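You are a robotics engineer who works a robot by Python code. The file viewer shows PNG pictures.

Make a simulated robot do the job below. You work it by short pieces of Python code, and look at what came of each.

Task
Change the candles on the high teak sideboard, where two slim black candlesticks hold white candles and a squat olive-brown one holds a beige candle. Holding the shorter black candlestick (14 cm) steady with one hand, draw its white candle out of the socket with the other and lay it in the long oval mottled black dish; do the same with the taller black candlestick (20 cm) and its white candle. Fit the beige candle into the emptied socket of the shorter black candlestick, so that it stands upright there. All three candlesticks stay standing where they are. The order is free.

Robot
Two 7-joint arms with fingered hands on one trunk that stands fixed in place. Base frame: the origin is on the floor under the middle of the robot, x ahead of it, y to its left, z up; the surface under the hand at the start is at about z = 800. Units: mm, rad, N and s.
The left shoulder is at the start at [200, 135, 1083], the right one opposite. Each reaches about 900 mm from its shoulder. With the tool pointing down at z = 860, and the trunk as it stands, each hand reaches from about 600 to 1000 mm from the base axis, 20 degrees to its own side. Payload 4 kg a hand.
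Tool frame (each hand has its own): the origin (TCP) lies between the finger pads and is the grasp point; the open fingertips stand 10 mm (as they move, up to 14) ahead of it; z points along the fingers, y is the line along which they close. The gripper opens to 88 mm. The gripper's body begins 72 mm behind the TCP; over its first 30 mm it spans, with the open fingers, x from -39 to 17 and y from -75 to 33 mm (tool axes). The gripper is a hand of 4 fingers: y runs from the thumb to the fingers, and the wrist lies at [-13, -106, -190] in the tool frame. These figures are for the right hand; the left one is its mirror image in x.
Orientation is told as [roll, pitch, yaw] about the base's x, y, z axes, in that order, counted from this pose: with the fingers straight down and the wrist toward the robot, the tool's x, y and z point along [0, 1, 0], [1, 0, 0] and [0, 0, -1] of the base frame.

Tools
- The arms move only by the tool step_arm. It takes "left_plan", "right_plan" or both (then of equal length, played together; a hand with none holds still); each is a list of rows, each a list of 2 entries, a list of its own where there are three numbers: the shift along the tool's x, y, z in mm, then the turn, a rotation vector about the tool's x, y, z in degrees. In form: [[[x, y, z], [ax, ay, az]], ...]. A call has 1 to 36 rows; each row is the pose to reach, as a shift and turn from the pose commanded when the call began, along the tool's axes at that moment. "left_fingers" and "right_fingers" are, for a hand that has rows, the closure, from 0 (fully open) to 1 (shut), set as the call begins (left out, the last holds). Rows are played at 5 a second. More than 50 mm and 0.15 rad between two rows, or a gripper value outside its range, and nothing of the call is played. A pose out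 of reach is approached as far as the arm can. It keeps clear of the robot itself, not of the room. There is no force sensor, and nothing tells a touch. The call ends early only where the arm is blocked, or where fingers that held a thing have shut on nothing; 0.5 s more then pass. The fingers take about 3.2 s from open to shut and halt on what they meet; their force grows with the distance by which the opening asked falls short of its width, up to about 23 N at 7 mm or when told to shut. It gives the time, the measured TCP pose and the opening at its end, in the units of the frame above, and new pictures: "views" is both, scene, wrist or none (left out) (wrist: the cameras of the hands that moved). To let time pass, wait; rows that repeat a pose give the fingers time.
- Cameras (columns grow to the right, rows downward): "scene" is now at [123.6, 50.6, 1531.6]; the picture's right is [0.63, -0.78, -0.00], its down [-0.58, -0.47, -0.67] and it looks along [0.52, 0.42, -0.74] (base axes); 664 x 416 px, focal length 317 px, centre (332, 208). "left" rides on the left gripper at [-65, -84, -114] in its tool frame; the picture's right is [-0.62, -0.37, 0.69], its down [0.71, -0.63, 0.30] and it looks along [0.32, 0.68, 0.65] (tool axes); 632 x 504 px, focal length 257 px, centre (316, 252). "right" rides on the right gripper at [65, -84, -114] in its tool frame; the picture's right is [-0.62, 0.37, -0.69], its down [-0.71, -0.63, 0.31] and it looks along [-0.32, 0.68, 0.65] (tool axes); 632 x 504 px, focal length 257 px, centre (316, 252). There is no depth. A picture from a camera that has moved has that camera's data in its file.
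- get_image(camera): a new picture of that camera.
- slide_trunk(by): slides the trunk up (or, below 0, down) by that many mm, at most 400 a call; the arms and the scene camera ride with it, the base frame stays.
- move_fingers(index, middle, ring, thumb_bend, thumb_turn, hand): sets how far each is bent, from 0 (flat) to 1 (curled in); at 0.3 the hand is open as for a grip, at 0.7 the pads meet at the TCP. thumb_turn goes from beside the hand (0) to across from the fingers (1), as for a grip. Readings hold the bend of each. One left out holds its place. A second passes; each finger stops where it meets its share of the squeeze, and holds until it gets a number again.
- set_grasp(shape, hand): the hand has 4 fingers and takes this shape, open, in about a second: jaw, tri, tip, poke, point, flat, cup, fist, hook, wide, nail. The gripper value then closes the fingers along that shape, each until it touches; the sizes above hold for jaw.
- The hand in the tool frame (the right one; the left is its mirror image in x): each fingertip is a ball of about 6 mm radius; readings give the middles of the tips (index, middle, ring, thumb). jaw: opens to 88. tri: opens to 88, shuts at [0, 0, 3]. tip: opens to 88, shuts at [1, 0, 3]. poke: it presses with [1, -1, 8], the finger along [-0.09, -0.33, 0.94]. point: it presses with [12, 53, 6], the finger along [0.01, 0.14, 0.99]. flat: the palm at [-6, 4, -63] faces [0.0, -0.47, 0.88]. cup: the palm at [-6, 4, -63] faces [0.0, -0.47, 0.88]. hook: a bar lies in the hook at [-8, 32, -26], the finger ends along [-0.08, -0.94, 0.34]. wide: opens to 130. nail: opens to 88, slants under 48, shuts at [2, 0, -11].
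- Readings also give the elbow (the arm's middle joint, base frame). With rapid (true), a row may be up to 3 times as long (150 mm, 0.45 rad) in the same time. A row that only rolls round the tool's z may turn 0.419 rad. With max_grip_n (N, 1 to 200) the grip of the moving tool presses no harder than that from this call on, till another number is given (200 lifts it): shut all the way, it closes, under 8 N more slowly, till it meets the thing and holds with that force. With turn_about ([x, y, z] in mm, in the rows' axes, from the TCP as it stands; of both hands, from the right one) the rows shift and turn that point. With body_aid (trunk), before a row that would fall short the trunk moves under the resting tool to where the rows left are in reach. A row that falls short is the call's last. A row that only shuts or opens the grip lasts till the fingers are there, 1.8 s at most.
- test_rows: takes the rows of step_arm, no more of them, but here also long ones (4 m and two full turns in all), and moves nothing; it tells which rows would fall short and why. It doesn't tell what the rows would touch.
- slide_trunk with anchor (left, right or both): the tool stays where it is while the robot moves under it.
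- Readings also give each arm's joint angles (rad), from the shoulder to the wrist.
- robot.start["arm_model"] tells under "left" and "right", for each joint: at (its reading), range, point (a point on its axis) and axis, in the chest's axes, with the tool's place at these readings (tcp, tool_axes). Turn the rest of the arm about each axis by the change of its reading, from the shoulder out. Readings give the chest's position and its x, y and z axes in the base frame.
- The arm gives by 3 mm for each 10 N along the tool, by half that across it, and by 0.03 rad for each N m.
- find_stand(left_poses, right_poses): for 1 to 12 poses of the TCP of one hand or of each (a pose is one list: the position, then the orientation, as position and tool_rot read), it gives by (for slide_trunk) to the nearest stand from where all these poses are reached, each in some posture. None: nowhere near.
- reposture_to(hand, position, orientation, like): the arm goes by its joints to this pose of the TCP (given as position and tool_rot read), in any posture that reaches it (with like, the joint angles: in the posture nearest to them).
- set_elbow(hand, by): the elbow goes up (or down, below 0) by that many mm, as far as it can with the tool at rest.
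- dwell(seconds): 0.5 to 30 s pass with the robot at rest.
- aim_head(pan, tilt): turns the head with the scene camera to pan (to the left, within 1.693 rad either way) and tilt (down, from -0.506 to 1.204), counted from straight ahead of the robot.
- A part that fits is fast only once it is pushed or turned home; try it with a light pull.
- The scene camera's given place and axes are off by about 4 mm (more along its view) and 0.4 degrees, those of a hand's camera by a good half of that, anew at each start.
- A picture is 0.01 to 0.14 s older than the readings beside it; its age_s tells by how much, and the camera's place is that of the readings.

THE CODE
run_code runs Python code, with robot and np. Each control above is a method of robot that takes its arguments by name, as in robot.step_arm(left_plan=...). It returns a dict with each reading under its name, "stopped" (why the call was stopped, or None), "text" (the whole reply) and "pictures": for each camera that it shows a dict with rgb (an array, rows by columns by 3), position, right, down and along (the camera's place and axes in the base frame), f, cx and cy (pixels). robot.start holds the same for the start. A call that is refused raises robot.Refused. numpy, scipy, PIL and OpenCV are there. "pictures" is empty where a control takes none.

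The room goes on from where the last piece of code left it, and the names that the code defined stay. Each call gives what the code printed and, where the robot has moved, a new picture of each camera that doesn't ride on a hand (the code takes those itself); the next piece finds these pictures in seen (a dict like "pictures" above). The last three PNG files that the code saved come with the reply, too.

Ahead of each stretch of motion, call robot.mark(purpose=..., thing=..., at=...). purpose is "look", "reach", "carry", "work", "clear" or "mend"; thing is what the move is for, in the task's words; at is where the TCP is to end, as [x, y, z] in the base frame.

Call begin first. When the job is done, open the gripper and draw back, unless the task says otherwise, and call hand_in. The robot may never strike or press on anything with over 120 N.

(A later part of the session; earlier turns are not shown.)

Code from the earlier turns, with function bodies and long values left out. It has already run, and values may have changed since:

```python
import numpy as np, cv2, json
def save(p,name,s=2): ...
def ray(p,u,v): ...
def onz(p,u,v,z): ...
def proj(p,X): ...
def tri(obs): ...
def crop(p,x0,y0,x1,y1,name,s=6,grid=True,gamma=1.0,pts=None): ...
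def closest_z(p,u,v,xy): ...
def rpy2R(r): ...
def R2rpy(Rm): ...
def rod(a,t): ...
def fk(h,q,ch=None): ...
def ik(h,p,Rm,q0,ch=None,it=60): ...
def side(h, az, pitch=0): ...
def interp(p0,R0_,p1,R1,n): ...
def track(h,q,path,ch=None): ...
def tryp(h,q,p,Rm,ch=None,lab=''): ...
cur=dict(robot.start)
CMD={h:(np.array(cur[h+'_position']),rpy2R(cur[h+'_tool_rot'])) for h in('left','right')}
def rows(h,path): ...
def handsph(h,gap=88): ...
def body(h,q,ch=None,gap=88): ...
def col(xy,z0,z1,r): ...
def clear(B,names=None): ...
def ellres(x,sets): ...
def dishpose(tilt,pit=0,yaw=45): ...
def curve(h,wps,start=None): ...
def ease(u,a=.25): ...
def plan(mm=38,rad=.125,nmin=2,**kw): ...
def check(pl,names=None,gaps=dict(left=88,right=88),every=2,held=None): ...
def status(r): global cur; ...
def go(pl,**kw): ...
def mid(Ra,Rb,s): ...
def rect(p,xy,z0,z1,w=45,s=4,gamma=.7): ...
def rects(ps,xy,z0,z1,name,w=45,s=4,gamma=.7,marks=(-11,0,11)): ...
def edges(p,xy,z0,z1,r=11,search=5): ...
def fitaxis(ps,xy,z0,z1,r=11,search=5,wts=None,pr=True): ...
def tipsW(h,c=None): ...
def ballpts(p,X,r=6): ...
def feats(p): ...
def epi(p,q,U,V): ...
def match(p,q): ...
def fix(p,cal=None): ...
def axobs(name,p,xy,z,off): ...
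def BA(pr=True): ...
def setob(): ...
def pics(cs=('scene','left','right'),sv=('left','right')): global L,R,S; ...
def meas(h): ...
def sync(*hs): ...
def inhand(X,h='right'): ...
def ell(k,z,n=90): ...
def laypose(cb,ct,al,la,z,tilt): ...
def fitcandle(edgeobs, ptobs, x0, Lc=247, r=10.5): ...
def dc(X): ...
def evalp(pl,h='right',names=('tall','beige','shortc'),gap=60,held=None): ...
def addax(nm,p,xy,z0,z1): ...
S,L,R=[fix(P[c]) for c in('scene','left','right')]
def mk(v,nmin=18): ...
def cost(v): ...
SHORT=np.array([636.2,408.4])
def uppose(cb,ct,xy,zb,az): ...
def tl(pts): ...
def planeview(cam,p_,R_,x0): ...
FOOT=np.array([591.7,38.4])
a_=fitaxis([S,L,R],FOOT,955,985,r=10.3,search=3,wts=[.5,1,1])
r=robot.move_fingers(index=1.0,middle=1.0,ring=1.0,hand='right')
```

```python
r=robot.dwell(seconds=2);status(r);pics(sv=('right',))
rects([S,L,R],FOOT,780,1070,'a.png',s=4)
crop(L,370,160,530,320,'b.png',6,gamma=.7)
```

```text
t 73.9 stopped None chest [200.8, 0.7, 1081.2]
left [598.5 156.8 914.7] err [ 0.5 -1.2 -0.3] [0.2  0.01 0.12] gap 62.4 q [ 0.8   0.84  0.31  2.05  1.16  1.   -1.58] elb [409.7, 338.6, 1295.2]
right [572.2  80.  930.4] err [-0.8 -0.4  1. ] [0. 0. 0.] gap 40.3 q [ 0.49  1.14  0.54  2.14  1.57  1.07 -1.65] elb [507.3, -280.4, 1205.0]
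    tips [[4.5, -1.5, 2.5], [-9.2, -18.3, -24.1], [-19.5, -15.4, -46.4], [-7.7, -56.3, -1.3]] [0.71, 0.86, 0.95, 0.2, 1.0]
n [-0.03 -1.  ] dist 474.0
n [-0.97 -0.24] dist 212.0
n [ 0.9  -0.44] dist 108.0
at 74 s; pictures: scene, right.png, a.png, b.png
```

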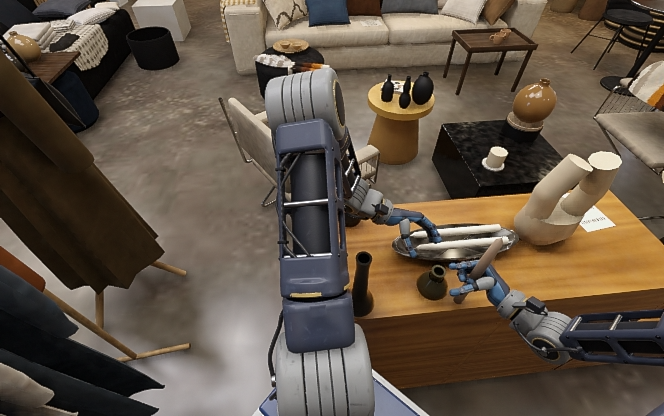

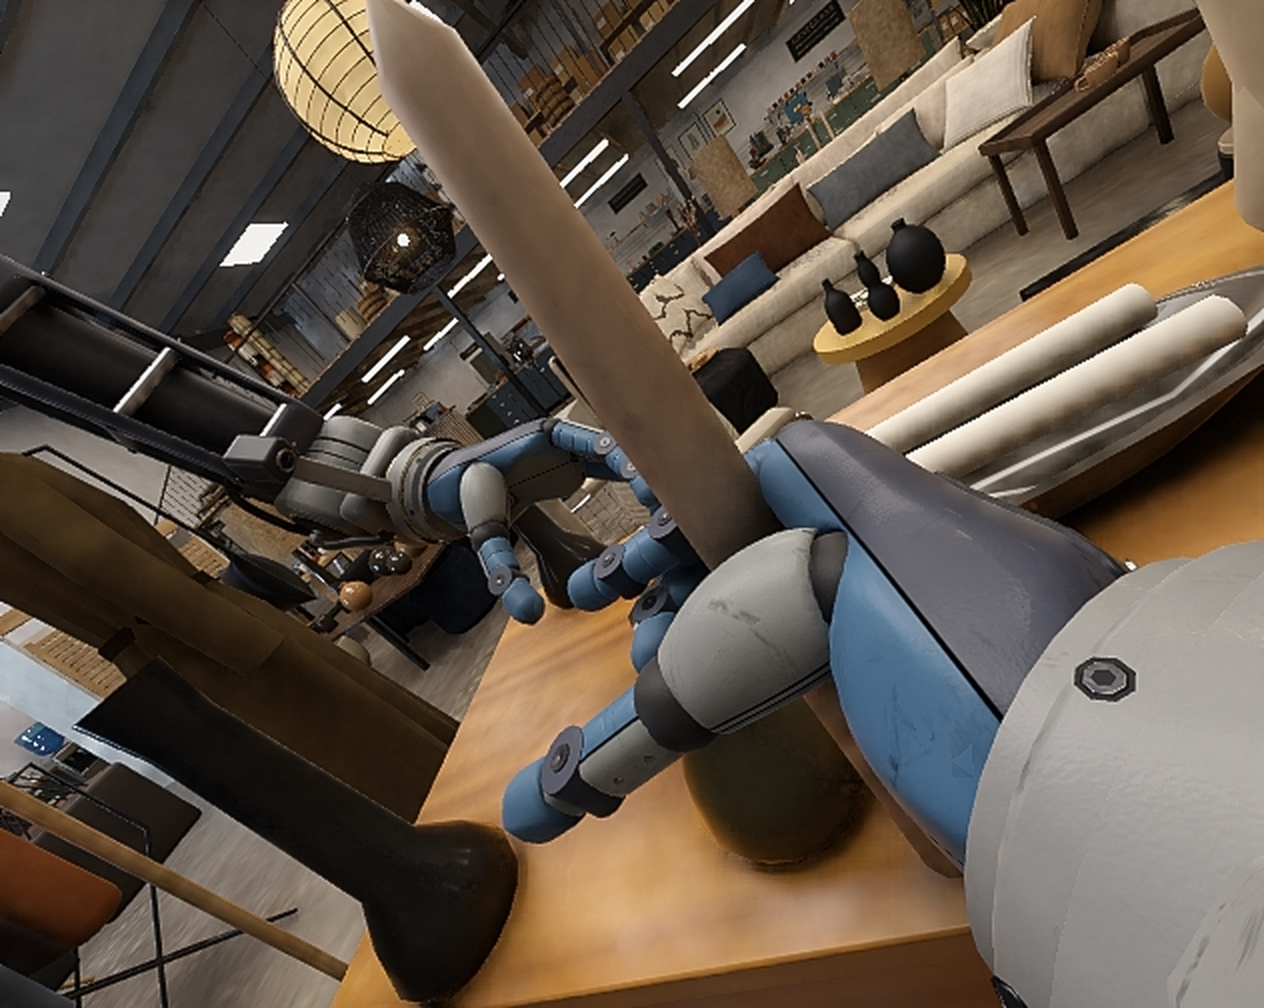

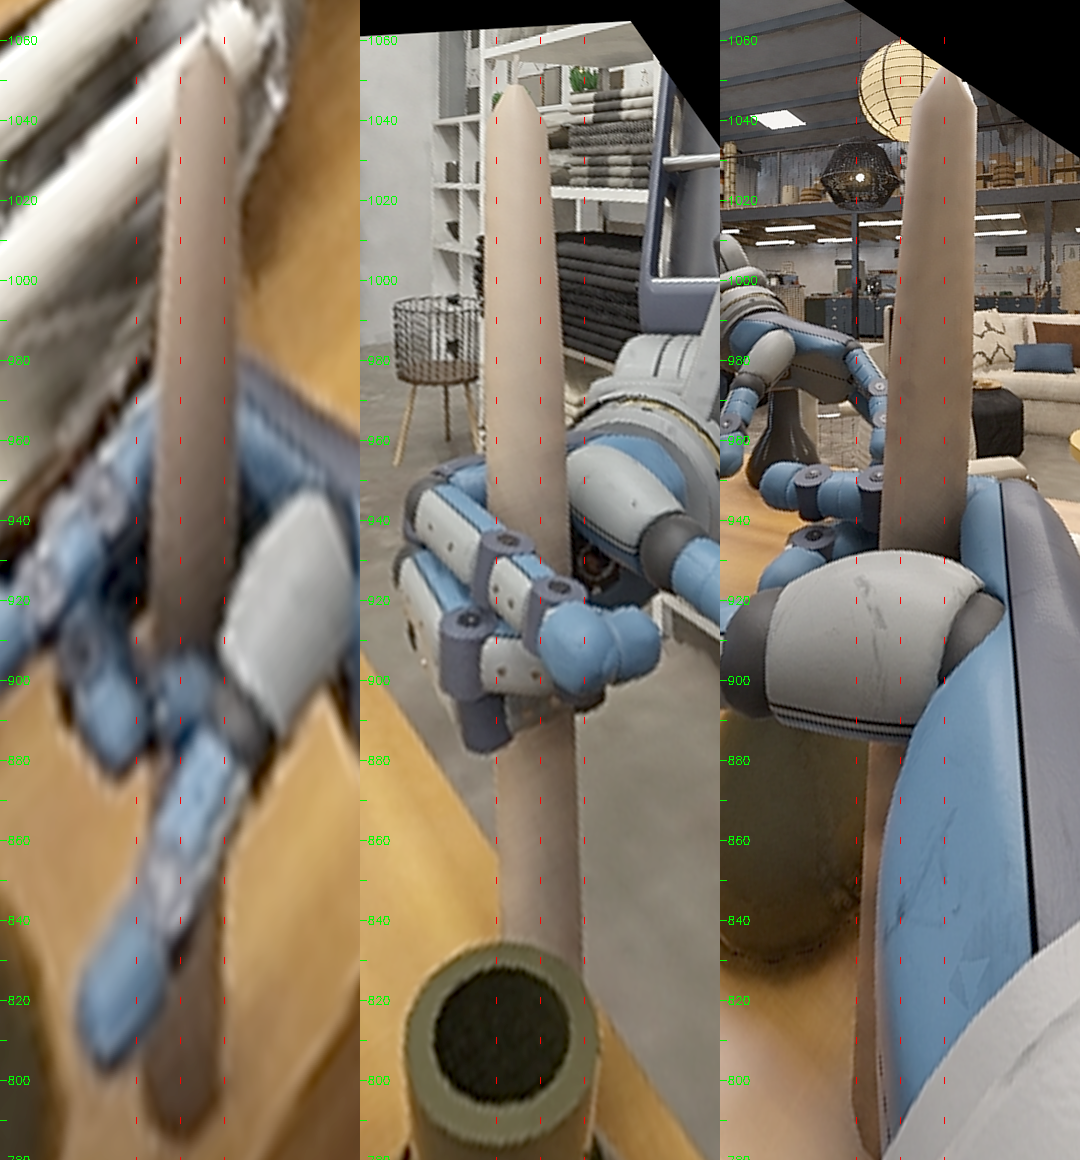

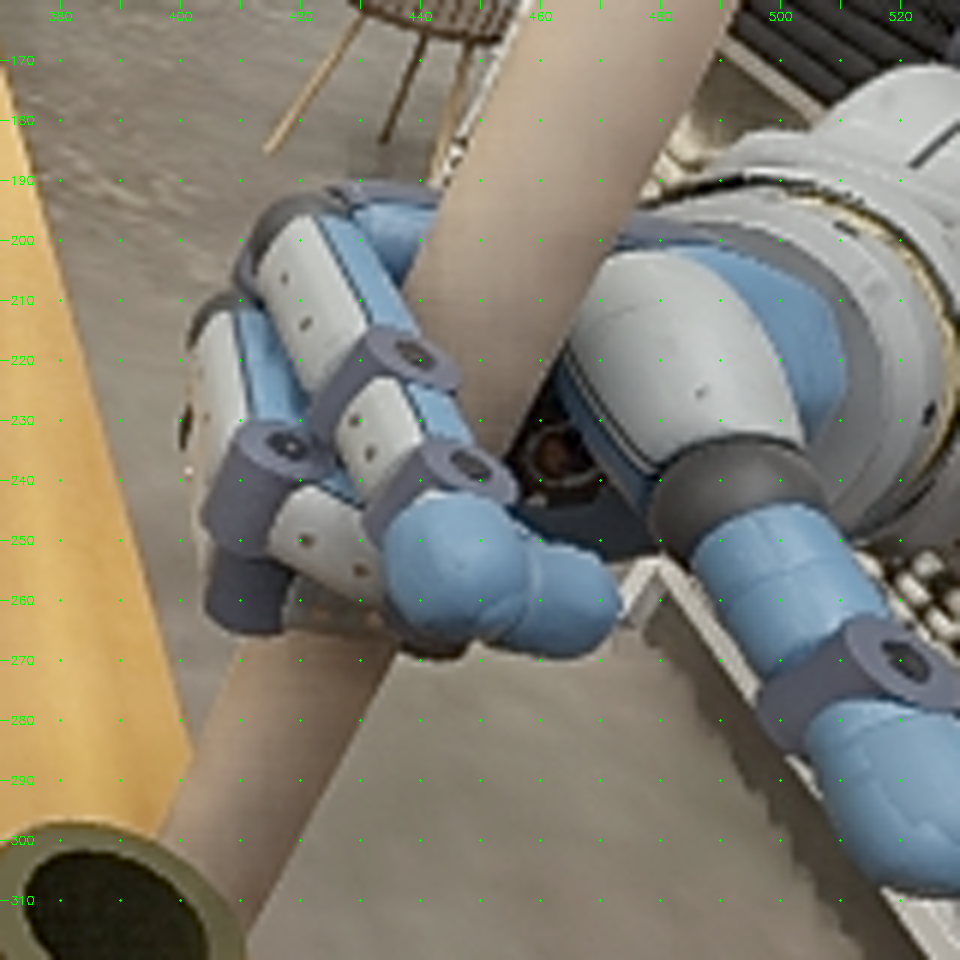

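```python
r=go({'right':[CMD['right']]},max_grip_n=200)
r=robot.move_fingers(index=1.0,middle=1.0,hand='right');status(r)
r=robot.dwell(seconds=1);status(r);pics(sv=('right',))
rects([S,L,R],FOOT,780,1070,'a.png',s=4)
crop(L,370,160,530,320,'b.png',6,gamma=.7)
```

```text
t 74.7 stopped None chest [200.8, 0.7, 1081.2]
left [598.5 156.8 914.8] err [ 0.5 -1.2 -0.2] [0.2  0.01 0.12] gap 62.4 q [ 0.8   0.84  0.31  2.05  1.16  1.   -1.58] elb [409.7, 338.6, 1295.2]
right [572.2  80.  930.4] err [-0.8 -0.4  1. ] [0. 0. 0.] gap 48.7 q [ 0.49  1.14  0.54  2.14  1.57  1.07 -1.65] elb [507.3, -280.4, 1205.0]
    tips [[6.4, 6.1, 4.7], [-7.0, -16.9, -32.2], [-20.9, -9.9, -49.9], [-7.7, -56.3, -1.3]] [0.65, 0.9, 0.98, 0.19, 1.0]
t 76.0 stopped None chest [200.8, 0.7, 1081.2]
left [598.6 156.8 914.7] err [ 0.6 -1.2 -0.3] [0.2  0.01 0.12] gap 62.4 q [ 0.8   0.84  0.31  2.05  1.16  1.   -1.58] elb [409.7, 338.6, 1295.2]
right [572.2  80.  930.4] err [-0.8 -0.4  1. ] [-0.15  0.05  0.06] gap 41.3 q [ 0.49  1.14  0.54  2.14  1.57  1.07 -1.65] elb [507.3, -280.4, 1205.0]
    tips [[4.6, -1.4, 0.4], [-8.2, -9.1, -45.3], [-21.4, -7.9, -50.7], [-7.7, -56.3, -1.3]] [0.73, 0.98, 0.99, 0.19, 1.0]
t 77.0 stopped None chest [200.8, 0.7, 1081.2]
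left [598.5 156.8 914.8] err [ 0.5 -1.2 -0.2] [0.2  0.01 0.12] gap 62.4 q [ 0.8   0.84  0.31  2.05  1.16  1.   -1.58] elb [409.7, 338.6, 1295.2]
right [572.2  79.9 930.7] err [-0.8 -0.5  1.3] [-0.15  0.05  0.06] gap 32.9 q [ 0.49  1.14  0.54  2.14  1.57  1.07 -1.65] elb [511.0, -281.5, 1208.7]
    tips [[3.8, -10.7, -8.6], [-8.7, -5.9, -46.5], [-22.3, -7.2, -51.1], [-7.7, -56.3, -1.3]] [0.78, 0.99, 0.99, 0.19, 1.0]
n [-0.03 -1.  ] dist 474.0
n [-0.97 -0.25] dist 211.0
n [ 0.9  -0.44] dist 108.0
at 77 s; pictures: scene, right.png, a.png, b.png
```

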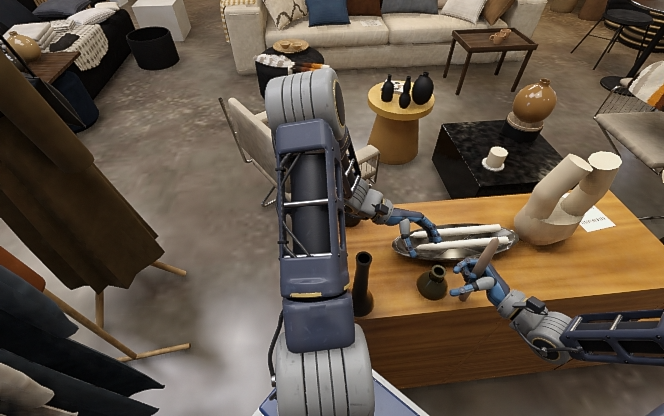

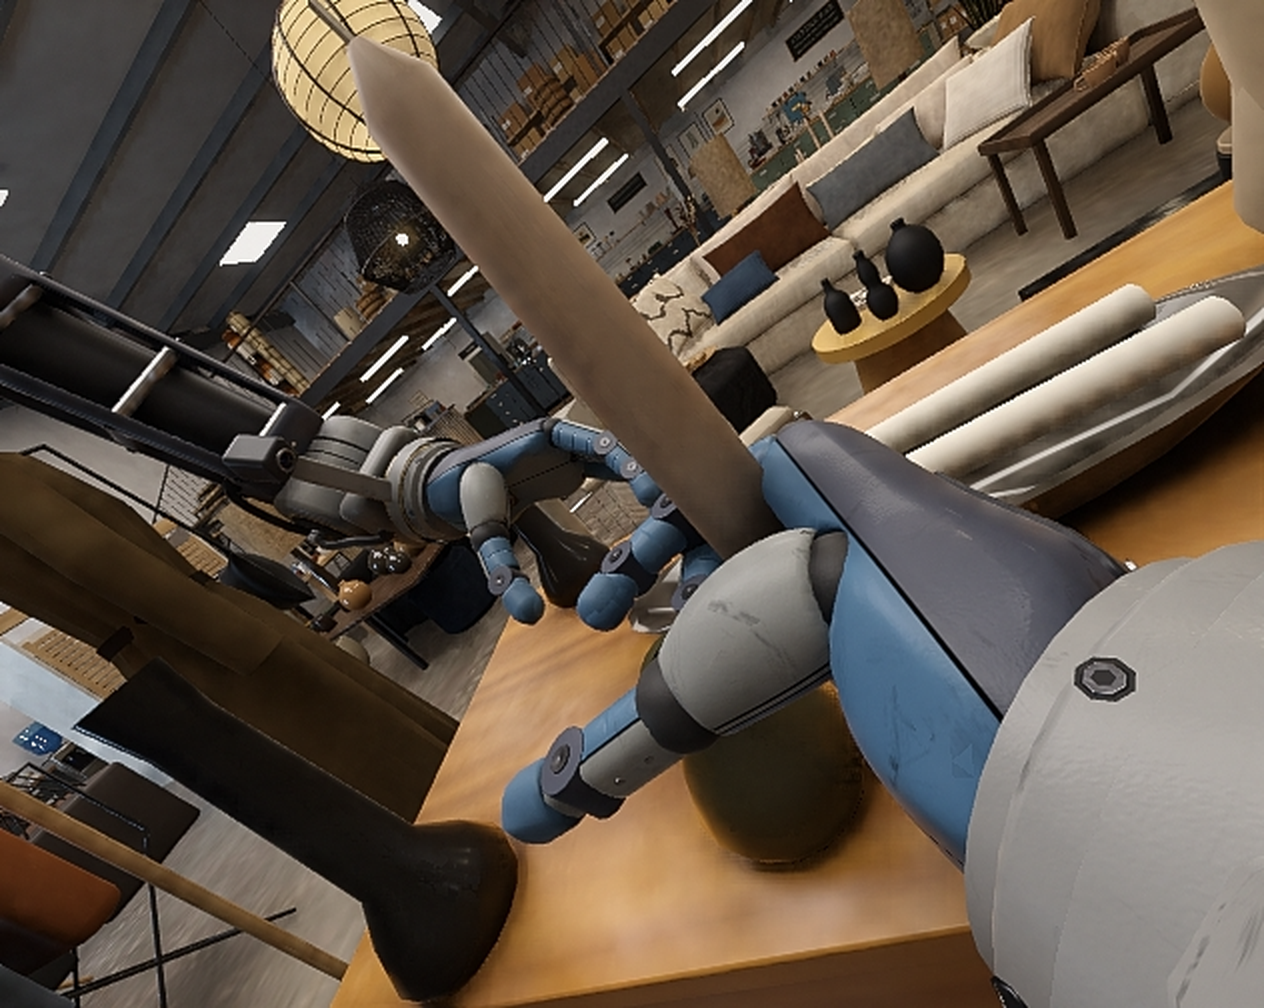

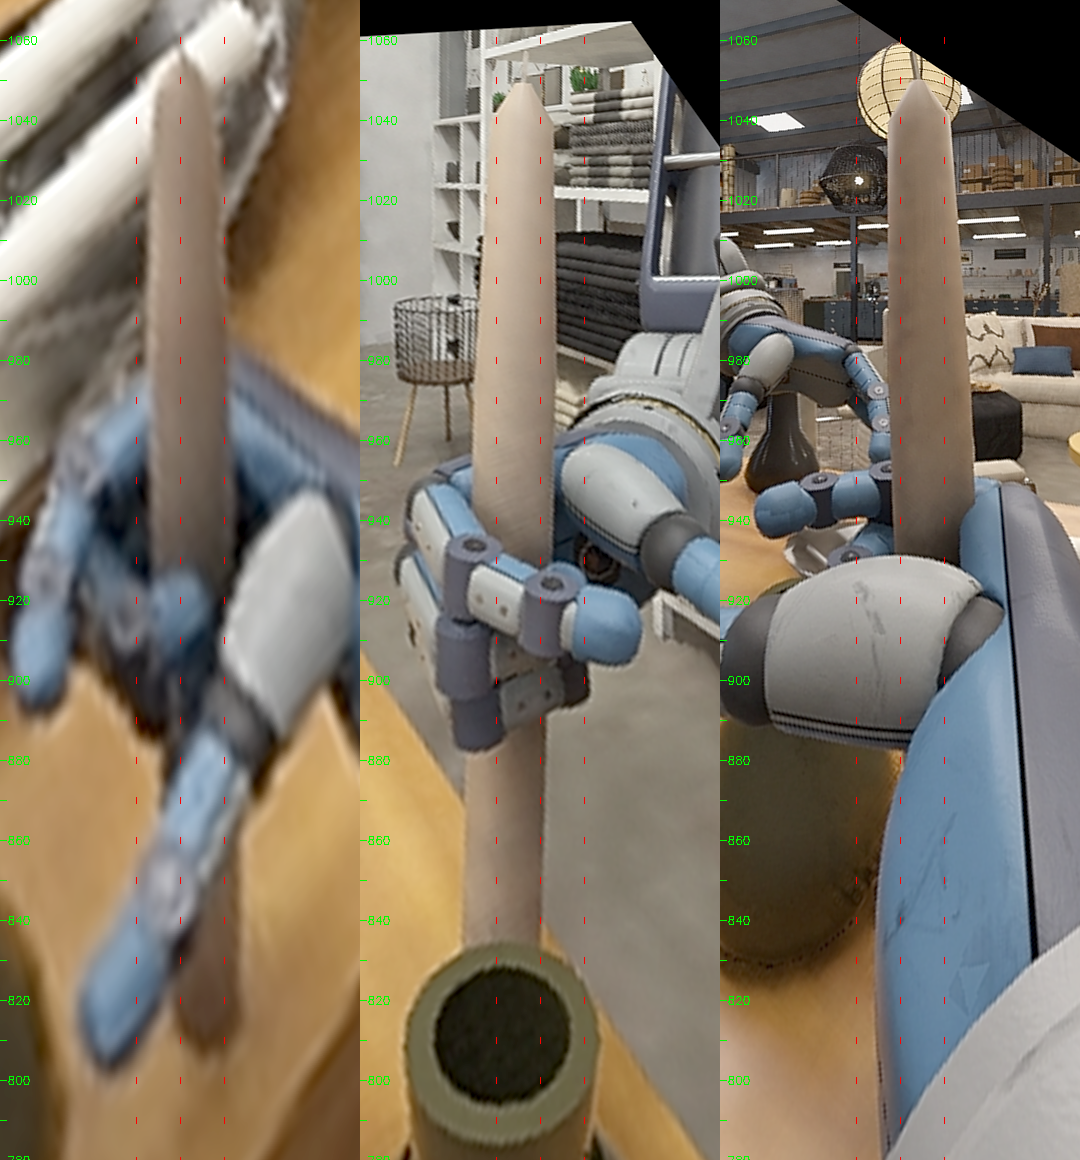

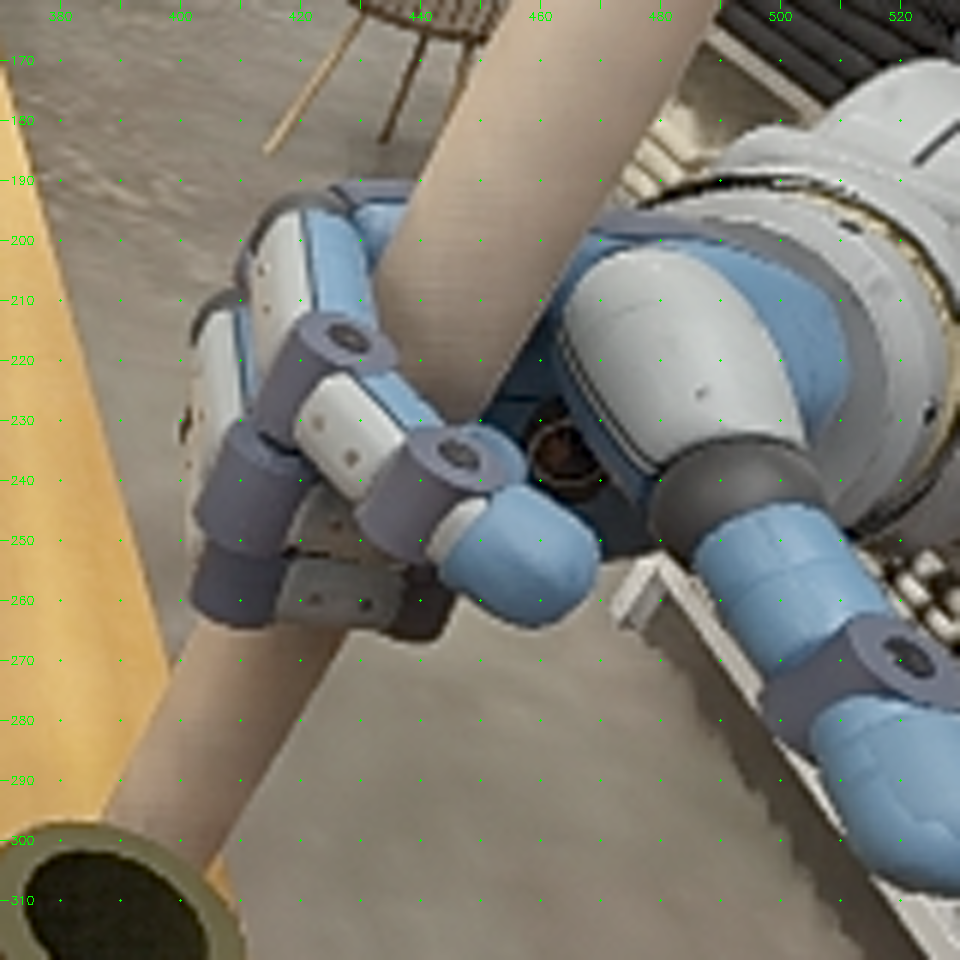

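```python
p0,Rm=CMD['right']
r=go({'right':[(p0+[0,0,z],Rm) for z in (0.5,1,2,3.5,5,7,9,10.5,11.5,12)]});pics(sv=('right',))
rects([S,L,R],(600,37),780,1080,'a.png',s=4)
crop(L,370,150,530,310,'b.png',6,gamma=.7)
```

```text
t 79.2 stopped None chest [200.8, 0.7, 1081.2]
left [598.6 156.8 914.8] err [ 0.6 -1.2 -0.2] [0.2  0.01 0.12] gap 62.4 q [ 0.8   0.84  0.31  2.05  1.16  1.   -1.58] elb [409.7, 338.6, 1295.2]
right [572.3  80.9 941.2] err [-0.7  0.5 -0.2] [ 0.    0.13 -0.06] gap 32.9 q [ 0.5   1.11  0.55  2.16  1.57  1.07 -1.63] elb [504.3, -278.8, 1214.9]
    tips [[3.8, -10.7, -8.6], [-8.6, -4.8, -47.2], [-22.4, -6.7, -50.1], [-7.7, -56.3, -1.3]] [0.78, 0.99, 0.98, 0.22, 1.0]
n [-0.03 -1.  ] dist 482.0
n [-0.96 -0.28] dist 215.0
n [ 0.87 -0.49] dist 111.0
at 79 s; pictures: scene, right.png, a.png, b.png
```

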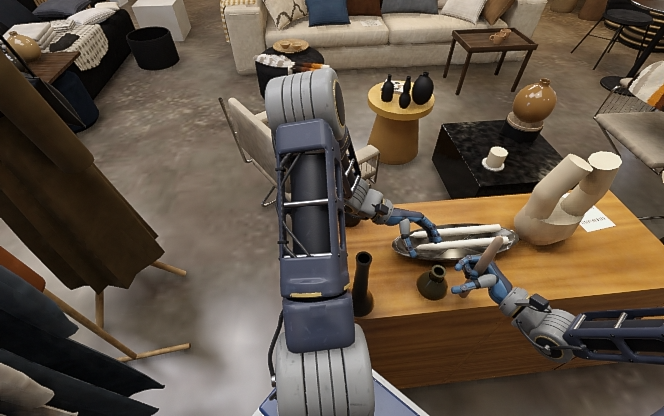

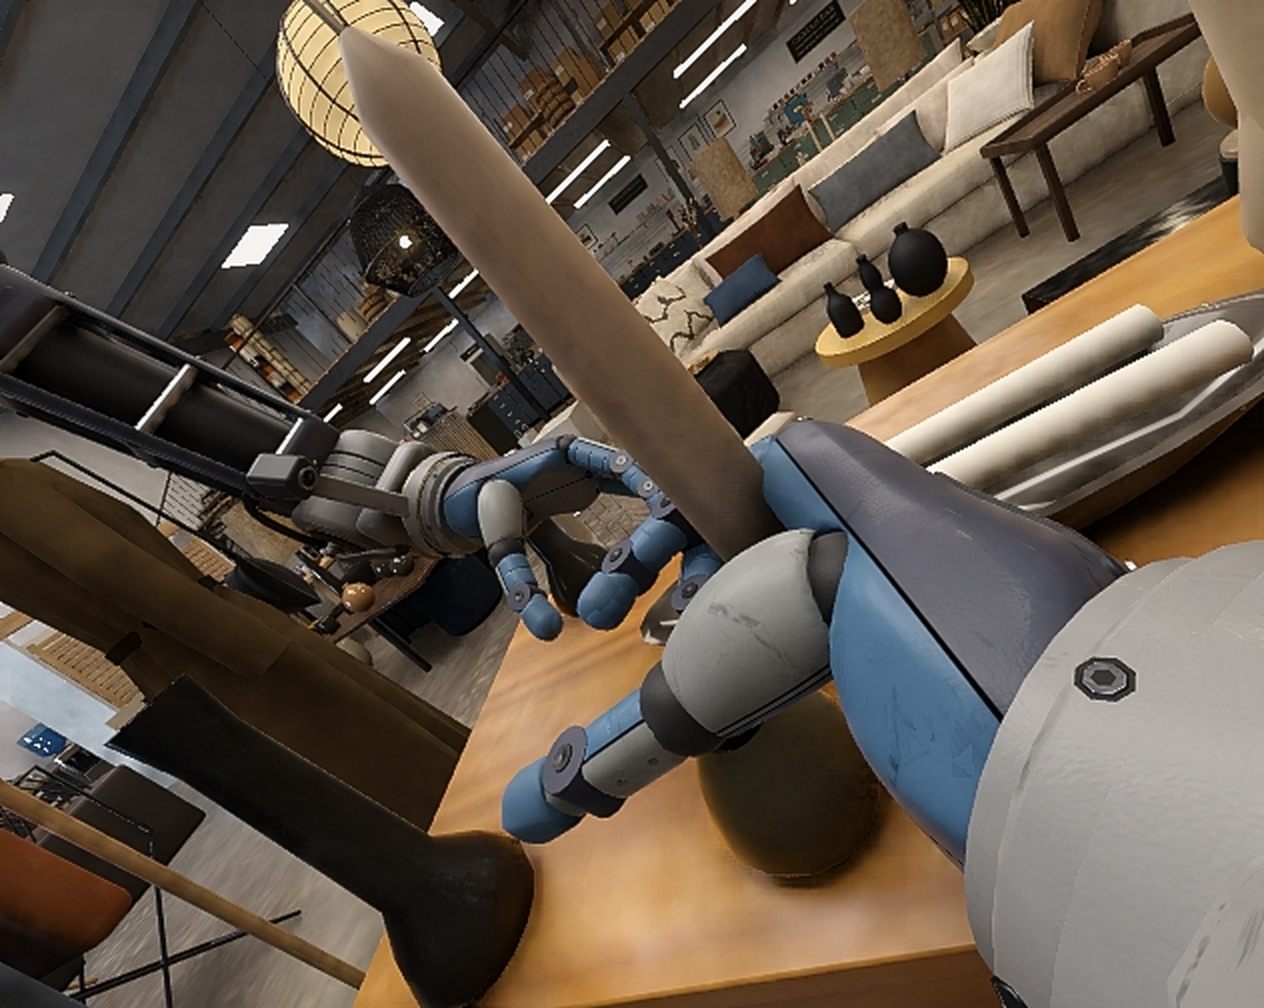

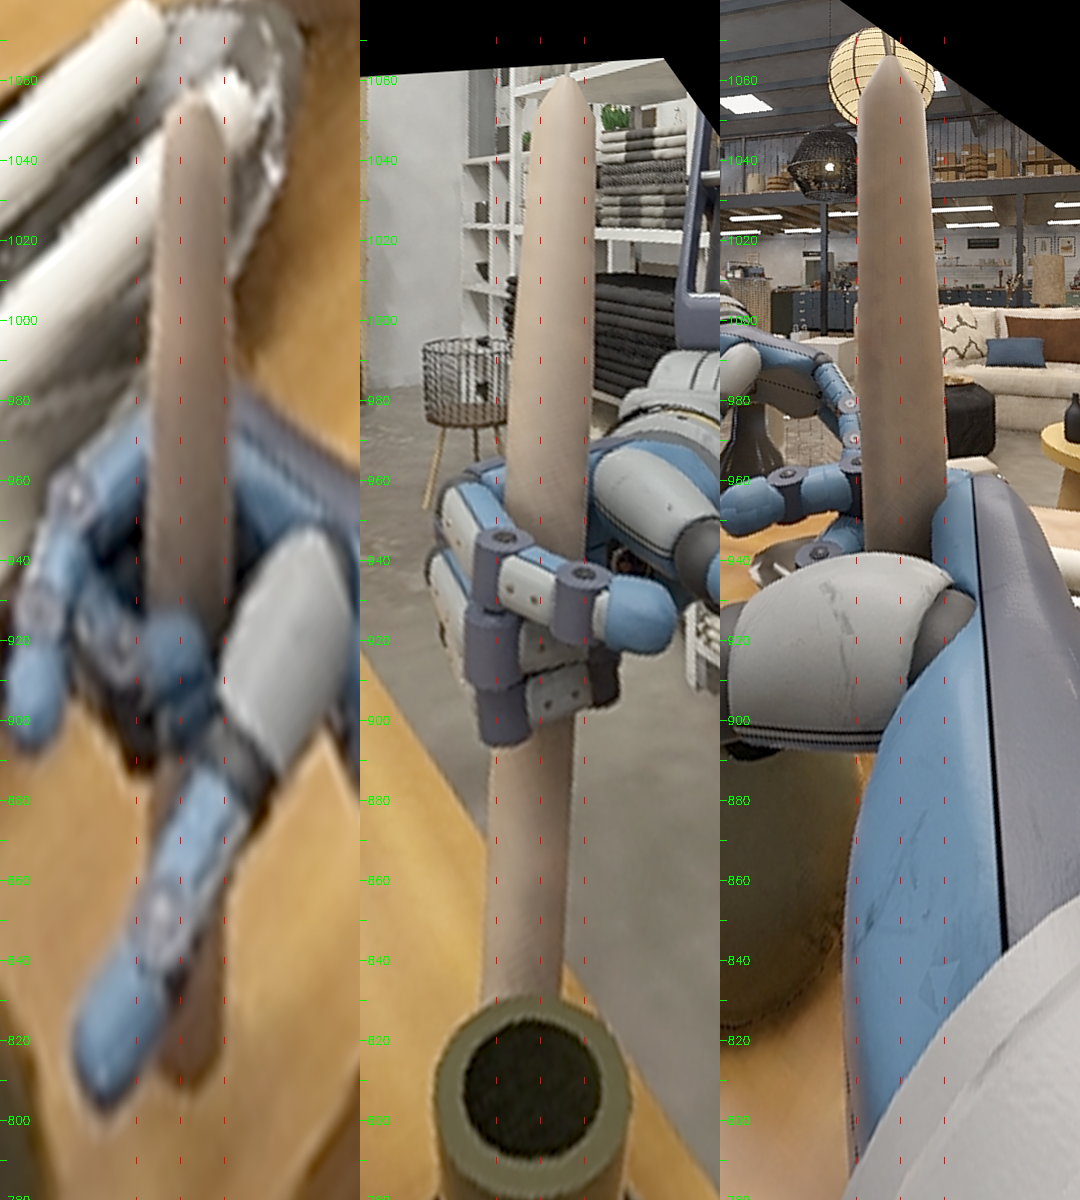

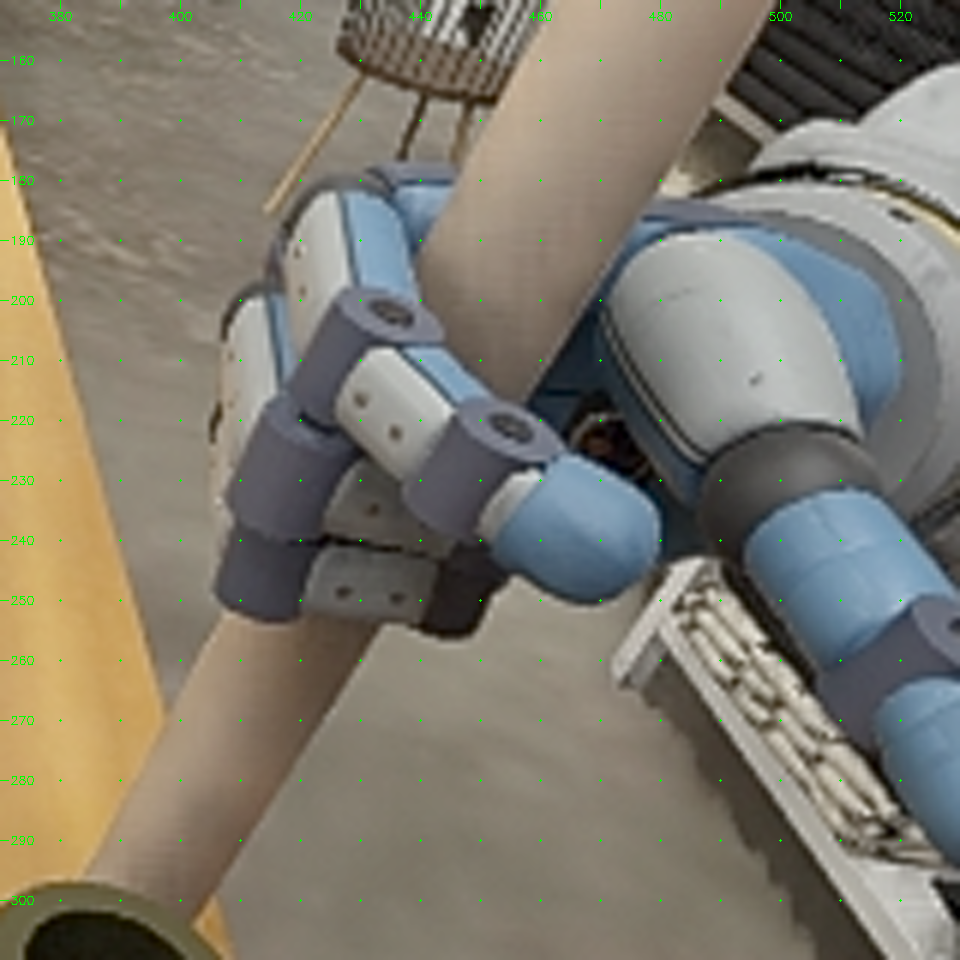

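```python
sync('left','right');pr0,Rr0=CMD['right'];pl0,Rl0=CMD['left']
cb=inhand([606.3,34.4,813]);ct=inhand([594.3,33,1060]);print(cb,ct)
pI,RI=uppose(cb,ct,SHORT,960,108)
RLs=side('left',-80,12)
gLs=np.r_[SHORT,914]+RLs[:,2]*-1.0+RLs[:,1]*2
plL=plan(nmin=17,left=[((612,290,1003),mid(Rl0,RLs,.45)),(gLs-RLs[:,2]*12+[0,0,62],RLs),(gLs,RLs)])['left']
plR=plan(mm=30,left=None,right=[(pr0+[2,10,95],Rr0),((590,215,1105),mid(Rr0,RI,.4)),(pI,RI)])['right'] if False else plan(mm=30,right=[(pr0+[2,6,100],Rr0),((590,215,1105),mid(Rr0,RI,.4)),(pI,RI)])['right']
plL+= [plL[-1]]*(len(plR)-len(plL))
pl=dict(left=plL,right=plR)
print(evalp(pl,names=('olive','tall','short','c1','c2'),gap=88,held=(cb,ct)))
check(pl,gaps=dict(left=62,right=88),every=2)
qL_=track('left',cur['left_joint angles'],plL)[-1][0];qR_=track('right',cur['right_joint angles'],plR+[(pI-[0,0,48],RI)])[-1][0]
A_,B_=body('left',qL_,gap=30),body('right',qR_,gap=100)
print('LR at full depth',(np.linalg.norm(A_[:,None,:3]-B_[None,:,:3],axis=2)-A_[:,None,3]-B_[None,:,3]).min(),qR_)
```

```text
[-128.9    11.08  -54.91] [118.12  -0.62 -54.22]
({'olive': 25, 'tall': 96, 'short': -1, 'c1': 87, 'c2': 119}, array([-0.32,  0.99,  0.76,  1.58,  2.55,  0.65, -1.71]), np.float64(0.09))
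rows 27
0 l [599. 159. 918.] [ 0.8   0.84  0.3   2.04  1.16  1.01 -1.56] {'short': (56, 26), 'olive': (55, 4), 'c1': (41, 8)} LR 28 low 890
0 r [572.  81. 943.] [ 0.5   1.1   0.55  2.16  1.58  1.07 -1.63] {'olive': (34, 8)} LR 28 low 880
2 l [600. 180. 942.] [ 0.83  0.79  0.29  2.02  1.14  1.07 -1.5 ] {} LR 49 low 914
2 r [572.  81. 961.] [ 0.51  1.05  0.57  2.18  1.59  1.07 -1.6 ] {'olive': (49, 8)} LR 49 low 898
4 l [604. 222. 979.] [ 0.9   0.75  0.27  1.97  1.12  1.18 -1.39] {} LR 91 low 950
4 r [573.  82. 993.] [ 0.53  0.96  0.61  2.22  1.61  1.07 -1.54] {} LR 91 low 930
6 l [ 610.  270. 1001.] [ 0.96  0.75  0.24  1.88  1.12  1.27 -1.29] {} LR 141 low 972
6 r [ 574.   86. 1033.] [ 0.55  0.85  0.66  2.24  1.63  1.07 -1.46] {} LR 141 low 970
8 l [ 618.  328. 1001.] [ 1.03  0.83  0.21  1.75  1.15  1.35 -1.2 ] {'short': (37, 20)} LR 190 low 972
8 r [ 577.  103. 1064.] [ 0.53  0.77  0.71  2.25  1.69  1.05 -1.4 ] {} LR 190 low 1001
10 l [630. 397. 991.] [ 1.09  0.95  0.19  1.58  1.21  1.41 -1.08] {'short': (22, 8)} LR 220 low 961
10 r [ 582.  150. 1090.] [ 0.45  0.72  0.78  2.23  1.84  0.99 -1.4 ] {} LR 220 low 1028
12 l [637. 421. 972.] [ 1.11  1.03  0.18  1.5   1.23  1.41 -1.05] {'short': (20, 8)} LR 205 low 941
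12 r [ 589.  204. 1104.] [ 0.33  0.72  0.82  2.17  2.01  0.91 -1.44] {} LR 205 low 1042
14 l [638. 415. 931.] [ 1.1   1.12  0.18  1.48  1.24  1.39 -1.11] {'short': (8, 12)} LR 192 low 900
14 r [ 594.  250. 1105.] [ 0.22  0.76  0.83  2.1   2.14  0.86 -1.5 ] {} LR 192 low 1043
16 l [638. 410. 914.] [ 1.09  1.15  0.18  1.48  1.24  1.38 -1.15] {'short': (9, 12)} LR 175 low 883
16 r [ 599.  296. 1104.] [ 0.1   0.8   0.82  2.02  2.26  0.81 -1.56] {} LR 175 low 1042
18 l [638. 410. 914.] [ 1.09  1.15  0.18  1.48  1.24  1.38 -1.15] {'short': (9, 12)} LR 153 low 883
18 r [ 604.  344. 1102.] [-0.03  0.84  0.81  1.91  2.36  0.77 -1.61] {} LR 153 low 1041
20 l [638. 410. 914.] [ 1.09  1.15  0.18  1.48  1.24  1.38 -1.15] {'short': (9, 12)} LR 126 low 883
20 r [ 608.  392. 1099.] [-0.15  0.9   0.79  1.79  2.45  0.72 -1.65] {} LR 126 low 1037
22 l [638. 410. 914.] [ 1.09  1.15  0.18  1.48  1.24  1.38 -1.15] {'short': (9, 12)} LR 97 low 883
22 r [ 612.  429. 1094.] [-0.24  0.94  0.77  1.68  2.51  0.68 -1.68] {} LR 97 low 1033
24 l [638. 410. 914.] [ 1.09  1.15  0.18  1.48  1.24  1.38 -1.15] {'short': (9, 12)} LR 81 low 883
24 r [ 614.  451. 1091.] [-0.3   0.98  0.76  1.61  2.54  0.65 -1.7 ] {} LR 81 low 1030
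26 l [638. 410. 914.] [ 1.09  1.15  0.18  1.48  1.24  1.38 -1.15] {'short': (9, 12)} LR 77 low 883
26 r [ 615.  459. 1089.] [-0.32  0.99  0.76  1.58  2.55  0.65 -1.7 ] {} LR 77 low 1028
every row is in reach
left fingertips at the last pose, as now bent (base frame): [[675.0, 412.0, 918.0], [675.0, 415.0, 904.0], [674.0, 422.0, 891.0], [602.0, 402.0, 913.0]]
right fingertips at the last pose, as now bent (base frame): [[607.0, 448.0, 1094.0], [624.0, 412.0, 1081.0], [622.0, 409.0, 1068.0], [561.0, 439.0, 1084.0]]
LR at full depth 42.25424943452664 [-0.34  1.08  0.72  1.57  2.52  0.72 -1.74]
at 79 s; pictures: scene
```

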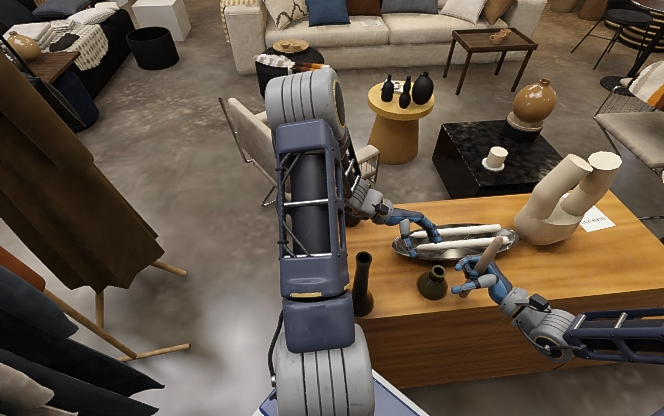

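```python
robot.mark(purpose='reach',thing='shorter black candlestick',at=[float(a) for a in gLs.round()])
r=go({'left':plL[:17]});pics(sv=('left','right'))
rects([S,L],SHORT,880,980,'a.png',s=8,w=35,marks=(-16,0,16))
```

```text
t 82.9 stopped None chest [200.8, 0.9, 1081.2]
left [638.1 411.2 914.3] err [0.1 1.5 0.1] [-0.16  0.03 -0.09] gap 62.4 q [ 1.1   1.15  0.2   1.48  1.23  1.37 -1.14] elb [359.6, 438.0, 1195.2]
right [572.4  81.  941. ] err [ 0.1  0.1 -0.2] [-0.1  -0.05  0.  ] gap 32.9 q [ 0.5   1.11  0.55  2.16  1.57  1.07 -1.63] elb [505.8, -279.5, 1218.9]
    tips [[3.8, -10.7, -8.6], [-8.6, -4.8, -47.2], [-22.4, -6.7, -50.1], [-7.7, -56.3, -1.3]] [0.78, 0.99, 0.98, 0.22, 1.0]
n [ 0.57 -0.82] dist 629.0
n [-0.67 -0.74] dist 127.0
at 83 s; pictures: scene, left.png, right.png, a.png
```

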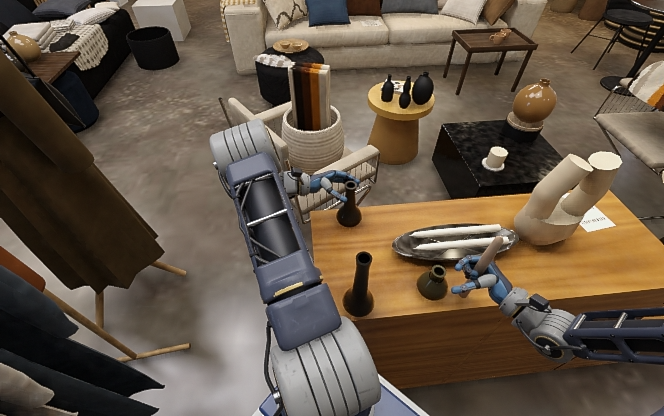

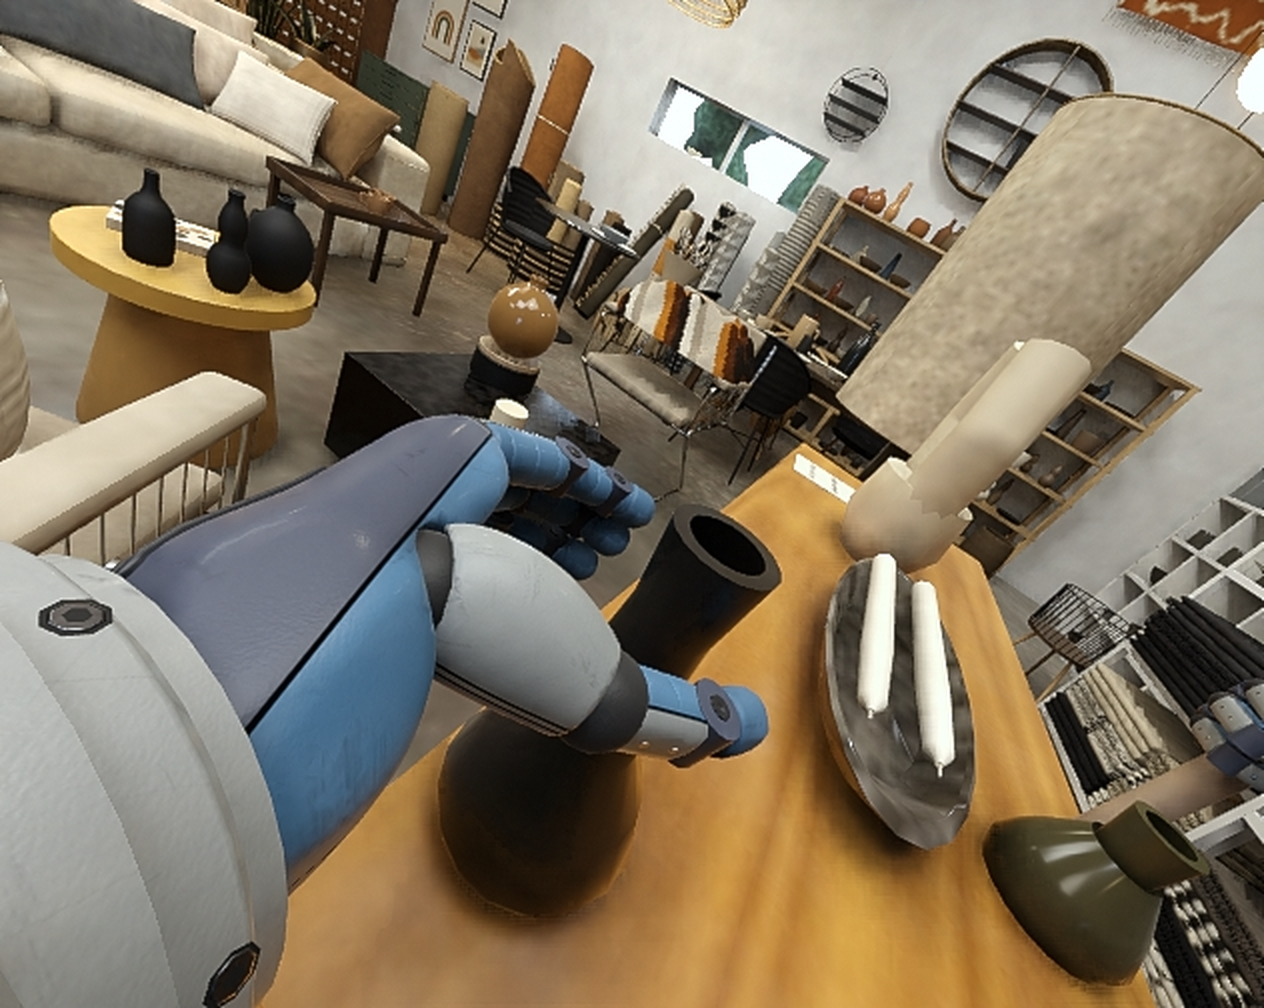

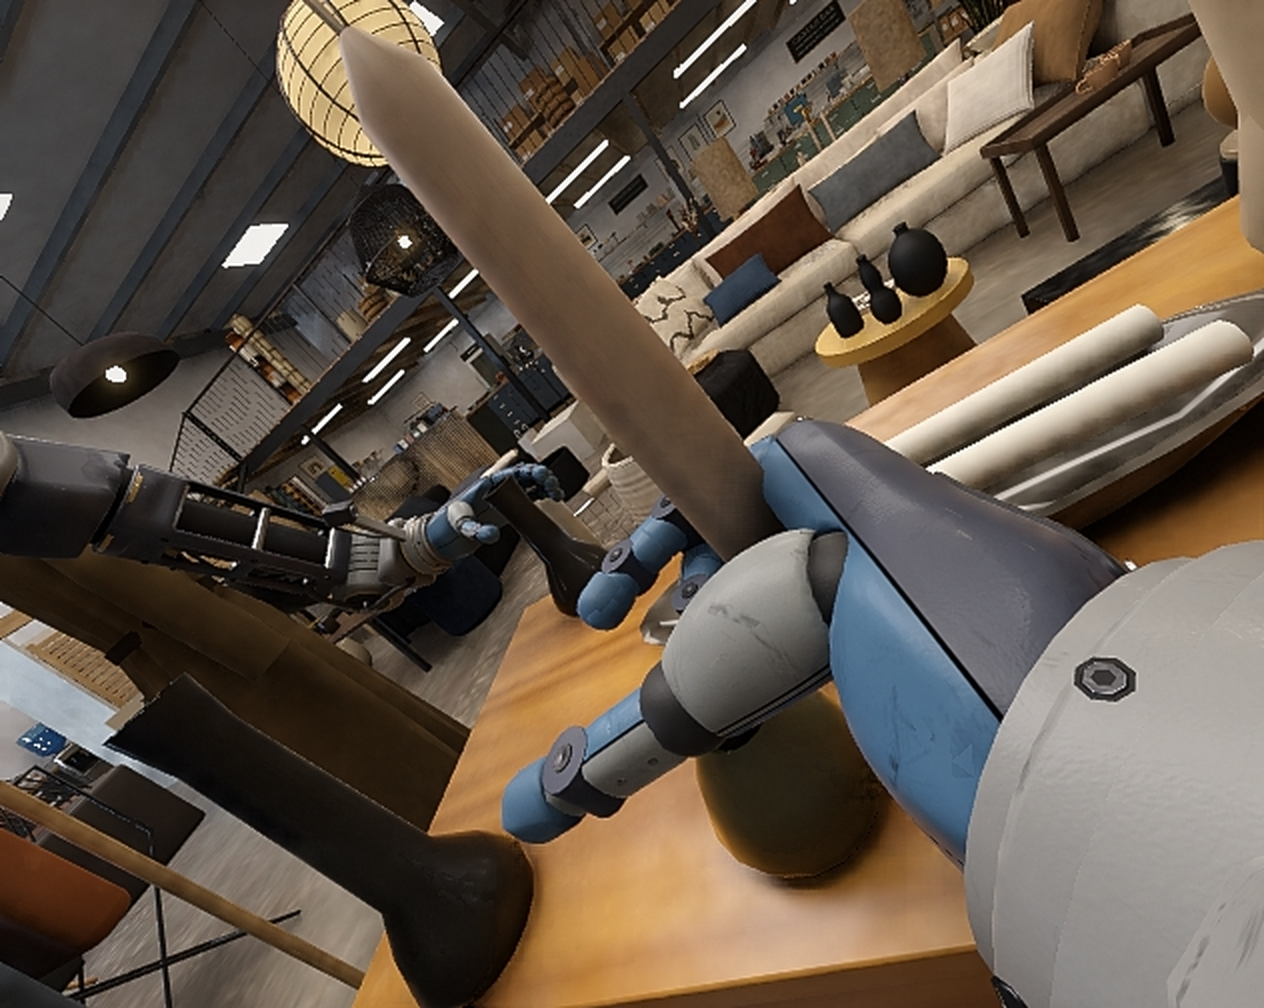

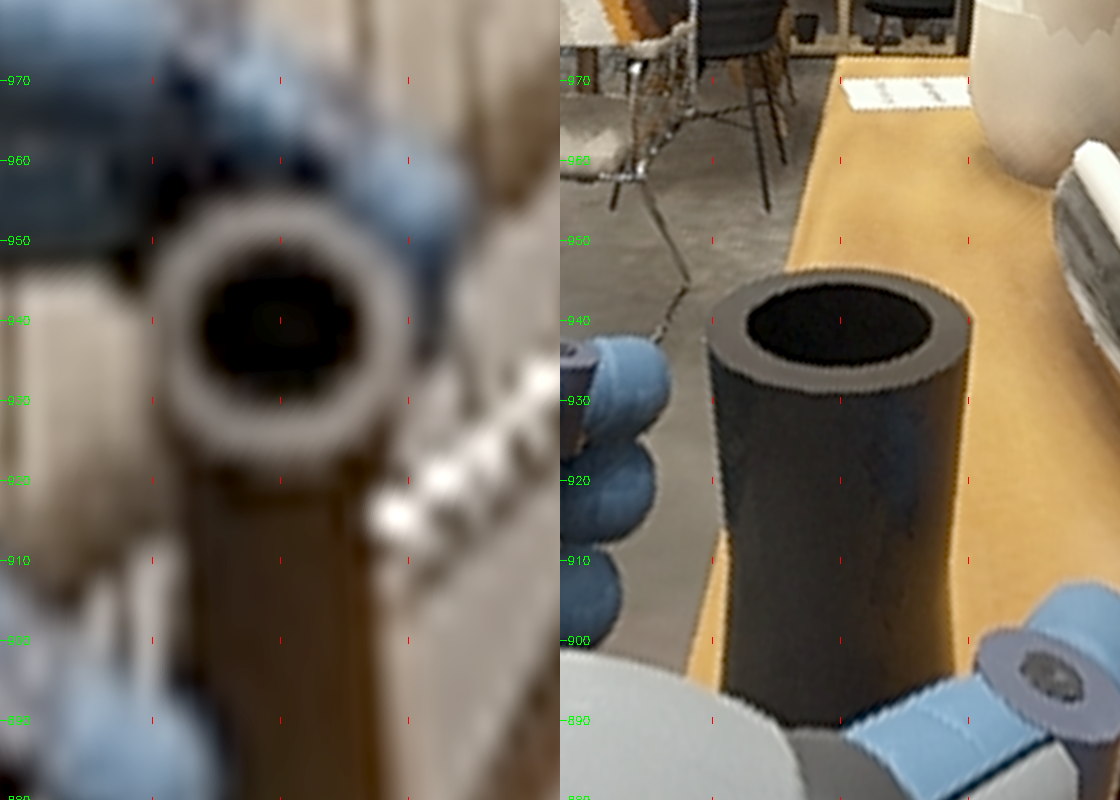

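```python
r=go({'left':[CMD['left']]},left_fingers=1,max_grip_n=12)
pics(sv=());Se,Le=S,L
robot.mark(purpose='carry',thing='beige candle, to the socket of the shorter black candlestick',at=[float(a) for a in pI.round()])
r=go({'right':plR});pics(sv=('left',))
rects([Se,S,L],SHORT,915,1040,'a.png',s=8,w=30,marks=(-10,0,10))
rects([S,L,R],SHORT,900,1220,'b.png',s=3.6)
```

```text
t 85.2 stopped None chest [200.8, 0.9, 1081.1]
left [638.1 411.2 914. ] err [ 0.1  1.5 -0.2] [-0.03 -0.06 -0.09] gap 23.5 q [ 1.1   1.15  0.2   1.48  1.23  1.37 -1.15] elb [359.6, 438.0, 1195.2]
    tips [[-5.0, 14.6, 2.7], [9.0, 12.2, 3.1], [22.7, 12.0, 0.2], [2.4, -24.2, 2.2]] [0.62, 0.65, 0.65, 0.59, 1.0]
right [572.4  81.  941. ] err [ 0.1  0.1 -0.2] [-0.1  -0.05  0.  ] gap 32.9 q [ 0.5   1.11  0.55  2.16  1.57  1.07 -1.63] elb [505.8, -279.5, 1218.9]
    tips [[3.8, -10.7, -8.6], [-8.6, -4.8, -47.2], [-22.4, -6.7, -50.1], [-7.7, -56.3, -1.3]] [0.78, 0.99, 0.98, 0.22, 1.0]
t 91.0 stopped None chest [201.7, 0.6, 1083.8]
left [638.2 411.7 914.3] err [0.2 2.  0.1] [ 0.01 -0.29 -0.03] gap 20.6 q [ 1.11  1.15  0.2   1.48  1.23  1.37 -1.15] elb [359.6, 438.0, 1195.2]
    tips [[-5.0, 14.6, 2.7], [8.5, 11.3, 2.5], [23.9, 11.0, -0.6], [-1.0, -23.0, 1.5]] [0.62, 0.65, 0.66, 0.55, 1.0]
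right [ 614.1  460.  1089.7] err [-0.5  1.3  0.3] [-0.14 -0.43  0.23] gap 32.9 q [-0.32  0.98  0.74  1.58  2.54  0.65 -1.7 ] elb [490.7, -10.3, 1259.7]
    tips [[3.8, -10.7, -8.6], [-8.6, -4.8, -47.2], [-22.4, -6.7, -50.1], [-7.7, -56.3, -1.3]] [0.78, 0.99, 0.98, 0.22, 1.0]
n [ 0.57 -0.82] dist 629.0
n [ 0.57 -0.82] dist 629.0
n [-0.67 -0.74] dist 127.0
n [ 0.57 -0.82] dist 629.0
n [-0.67 -0.74] dist 127.0
n [ 0.79 -0.61] dist 107.0
at 91 s; pictures: scene, left.png, a.png, b.png
```

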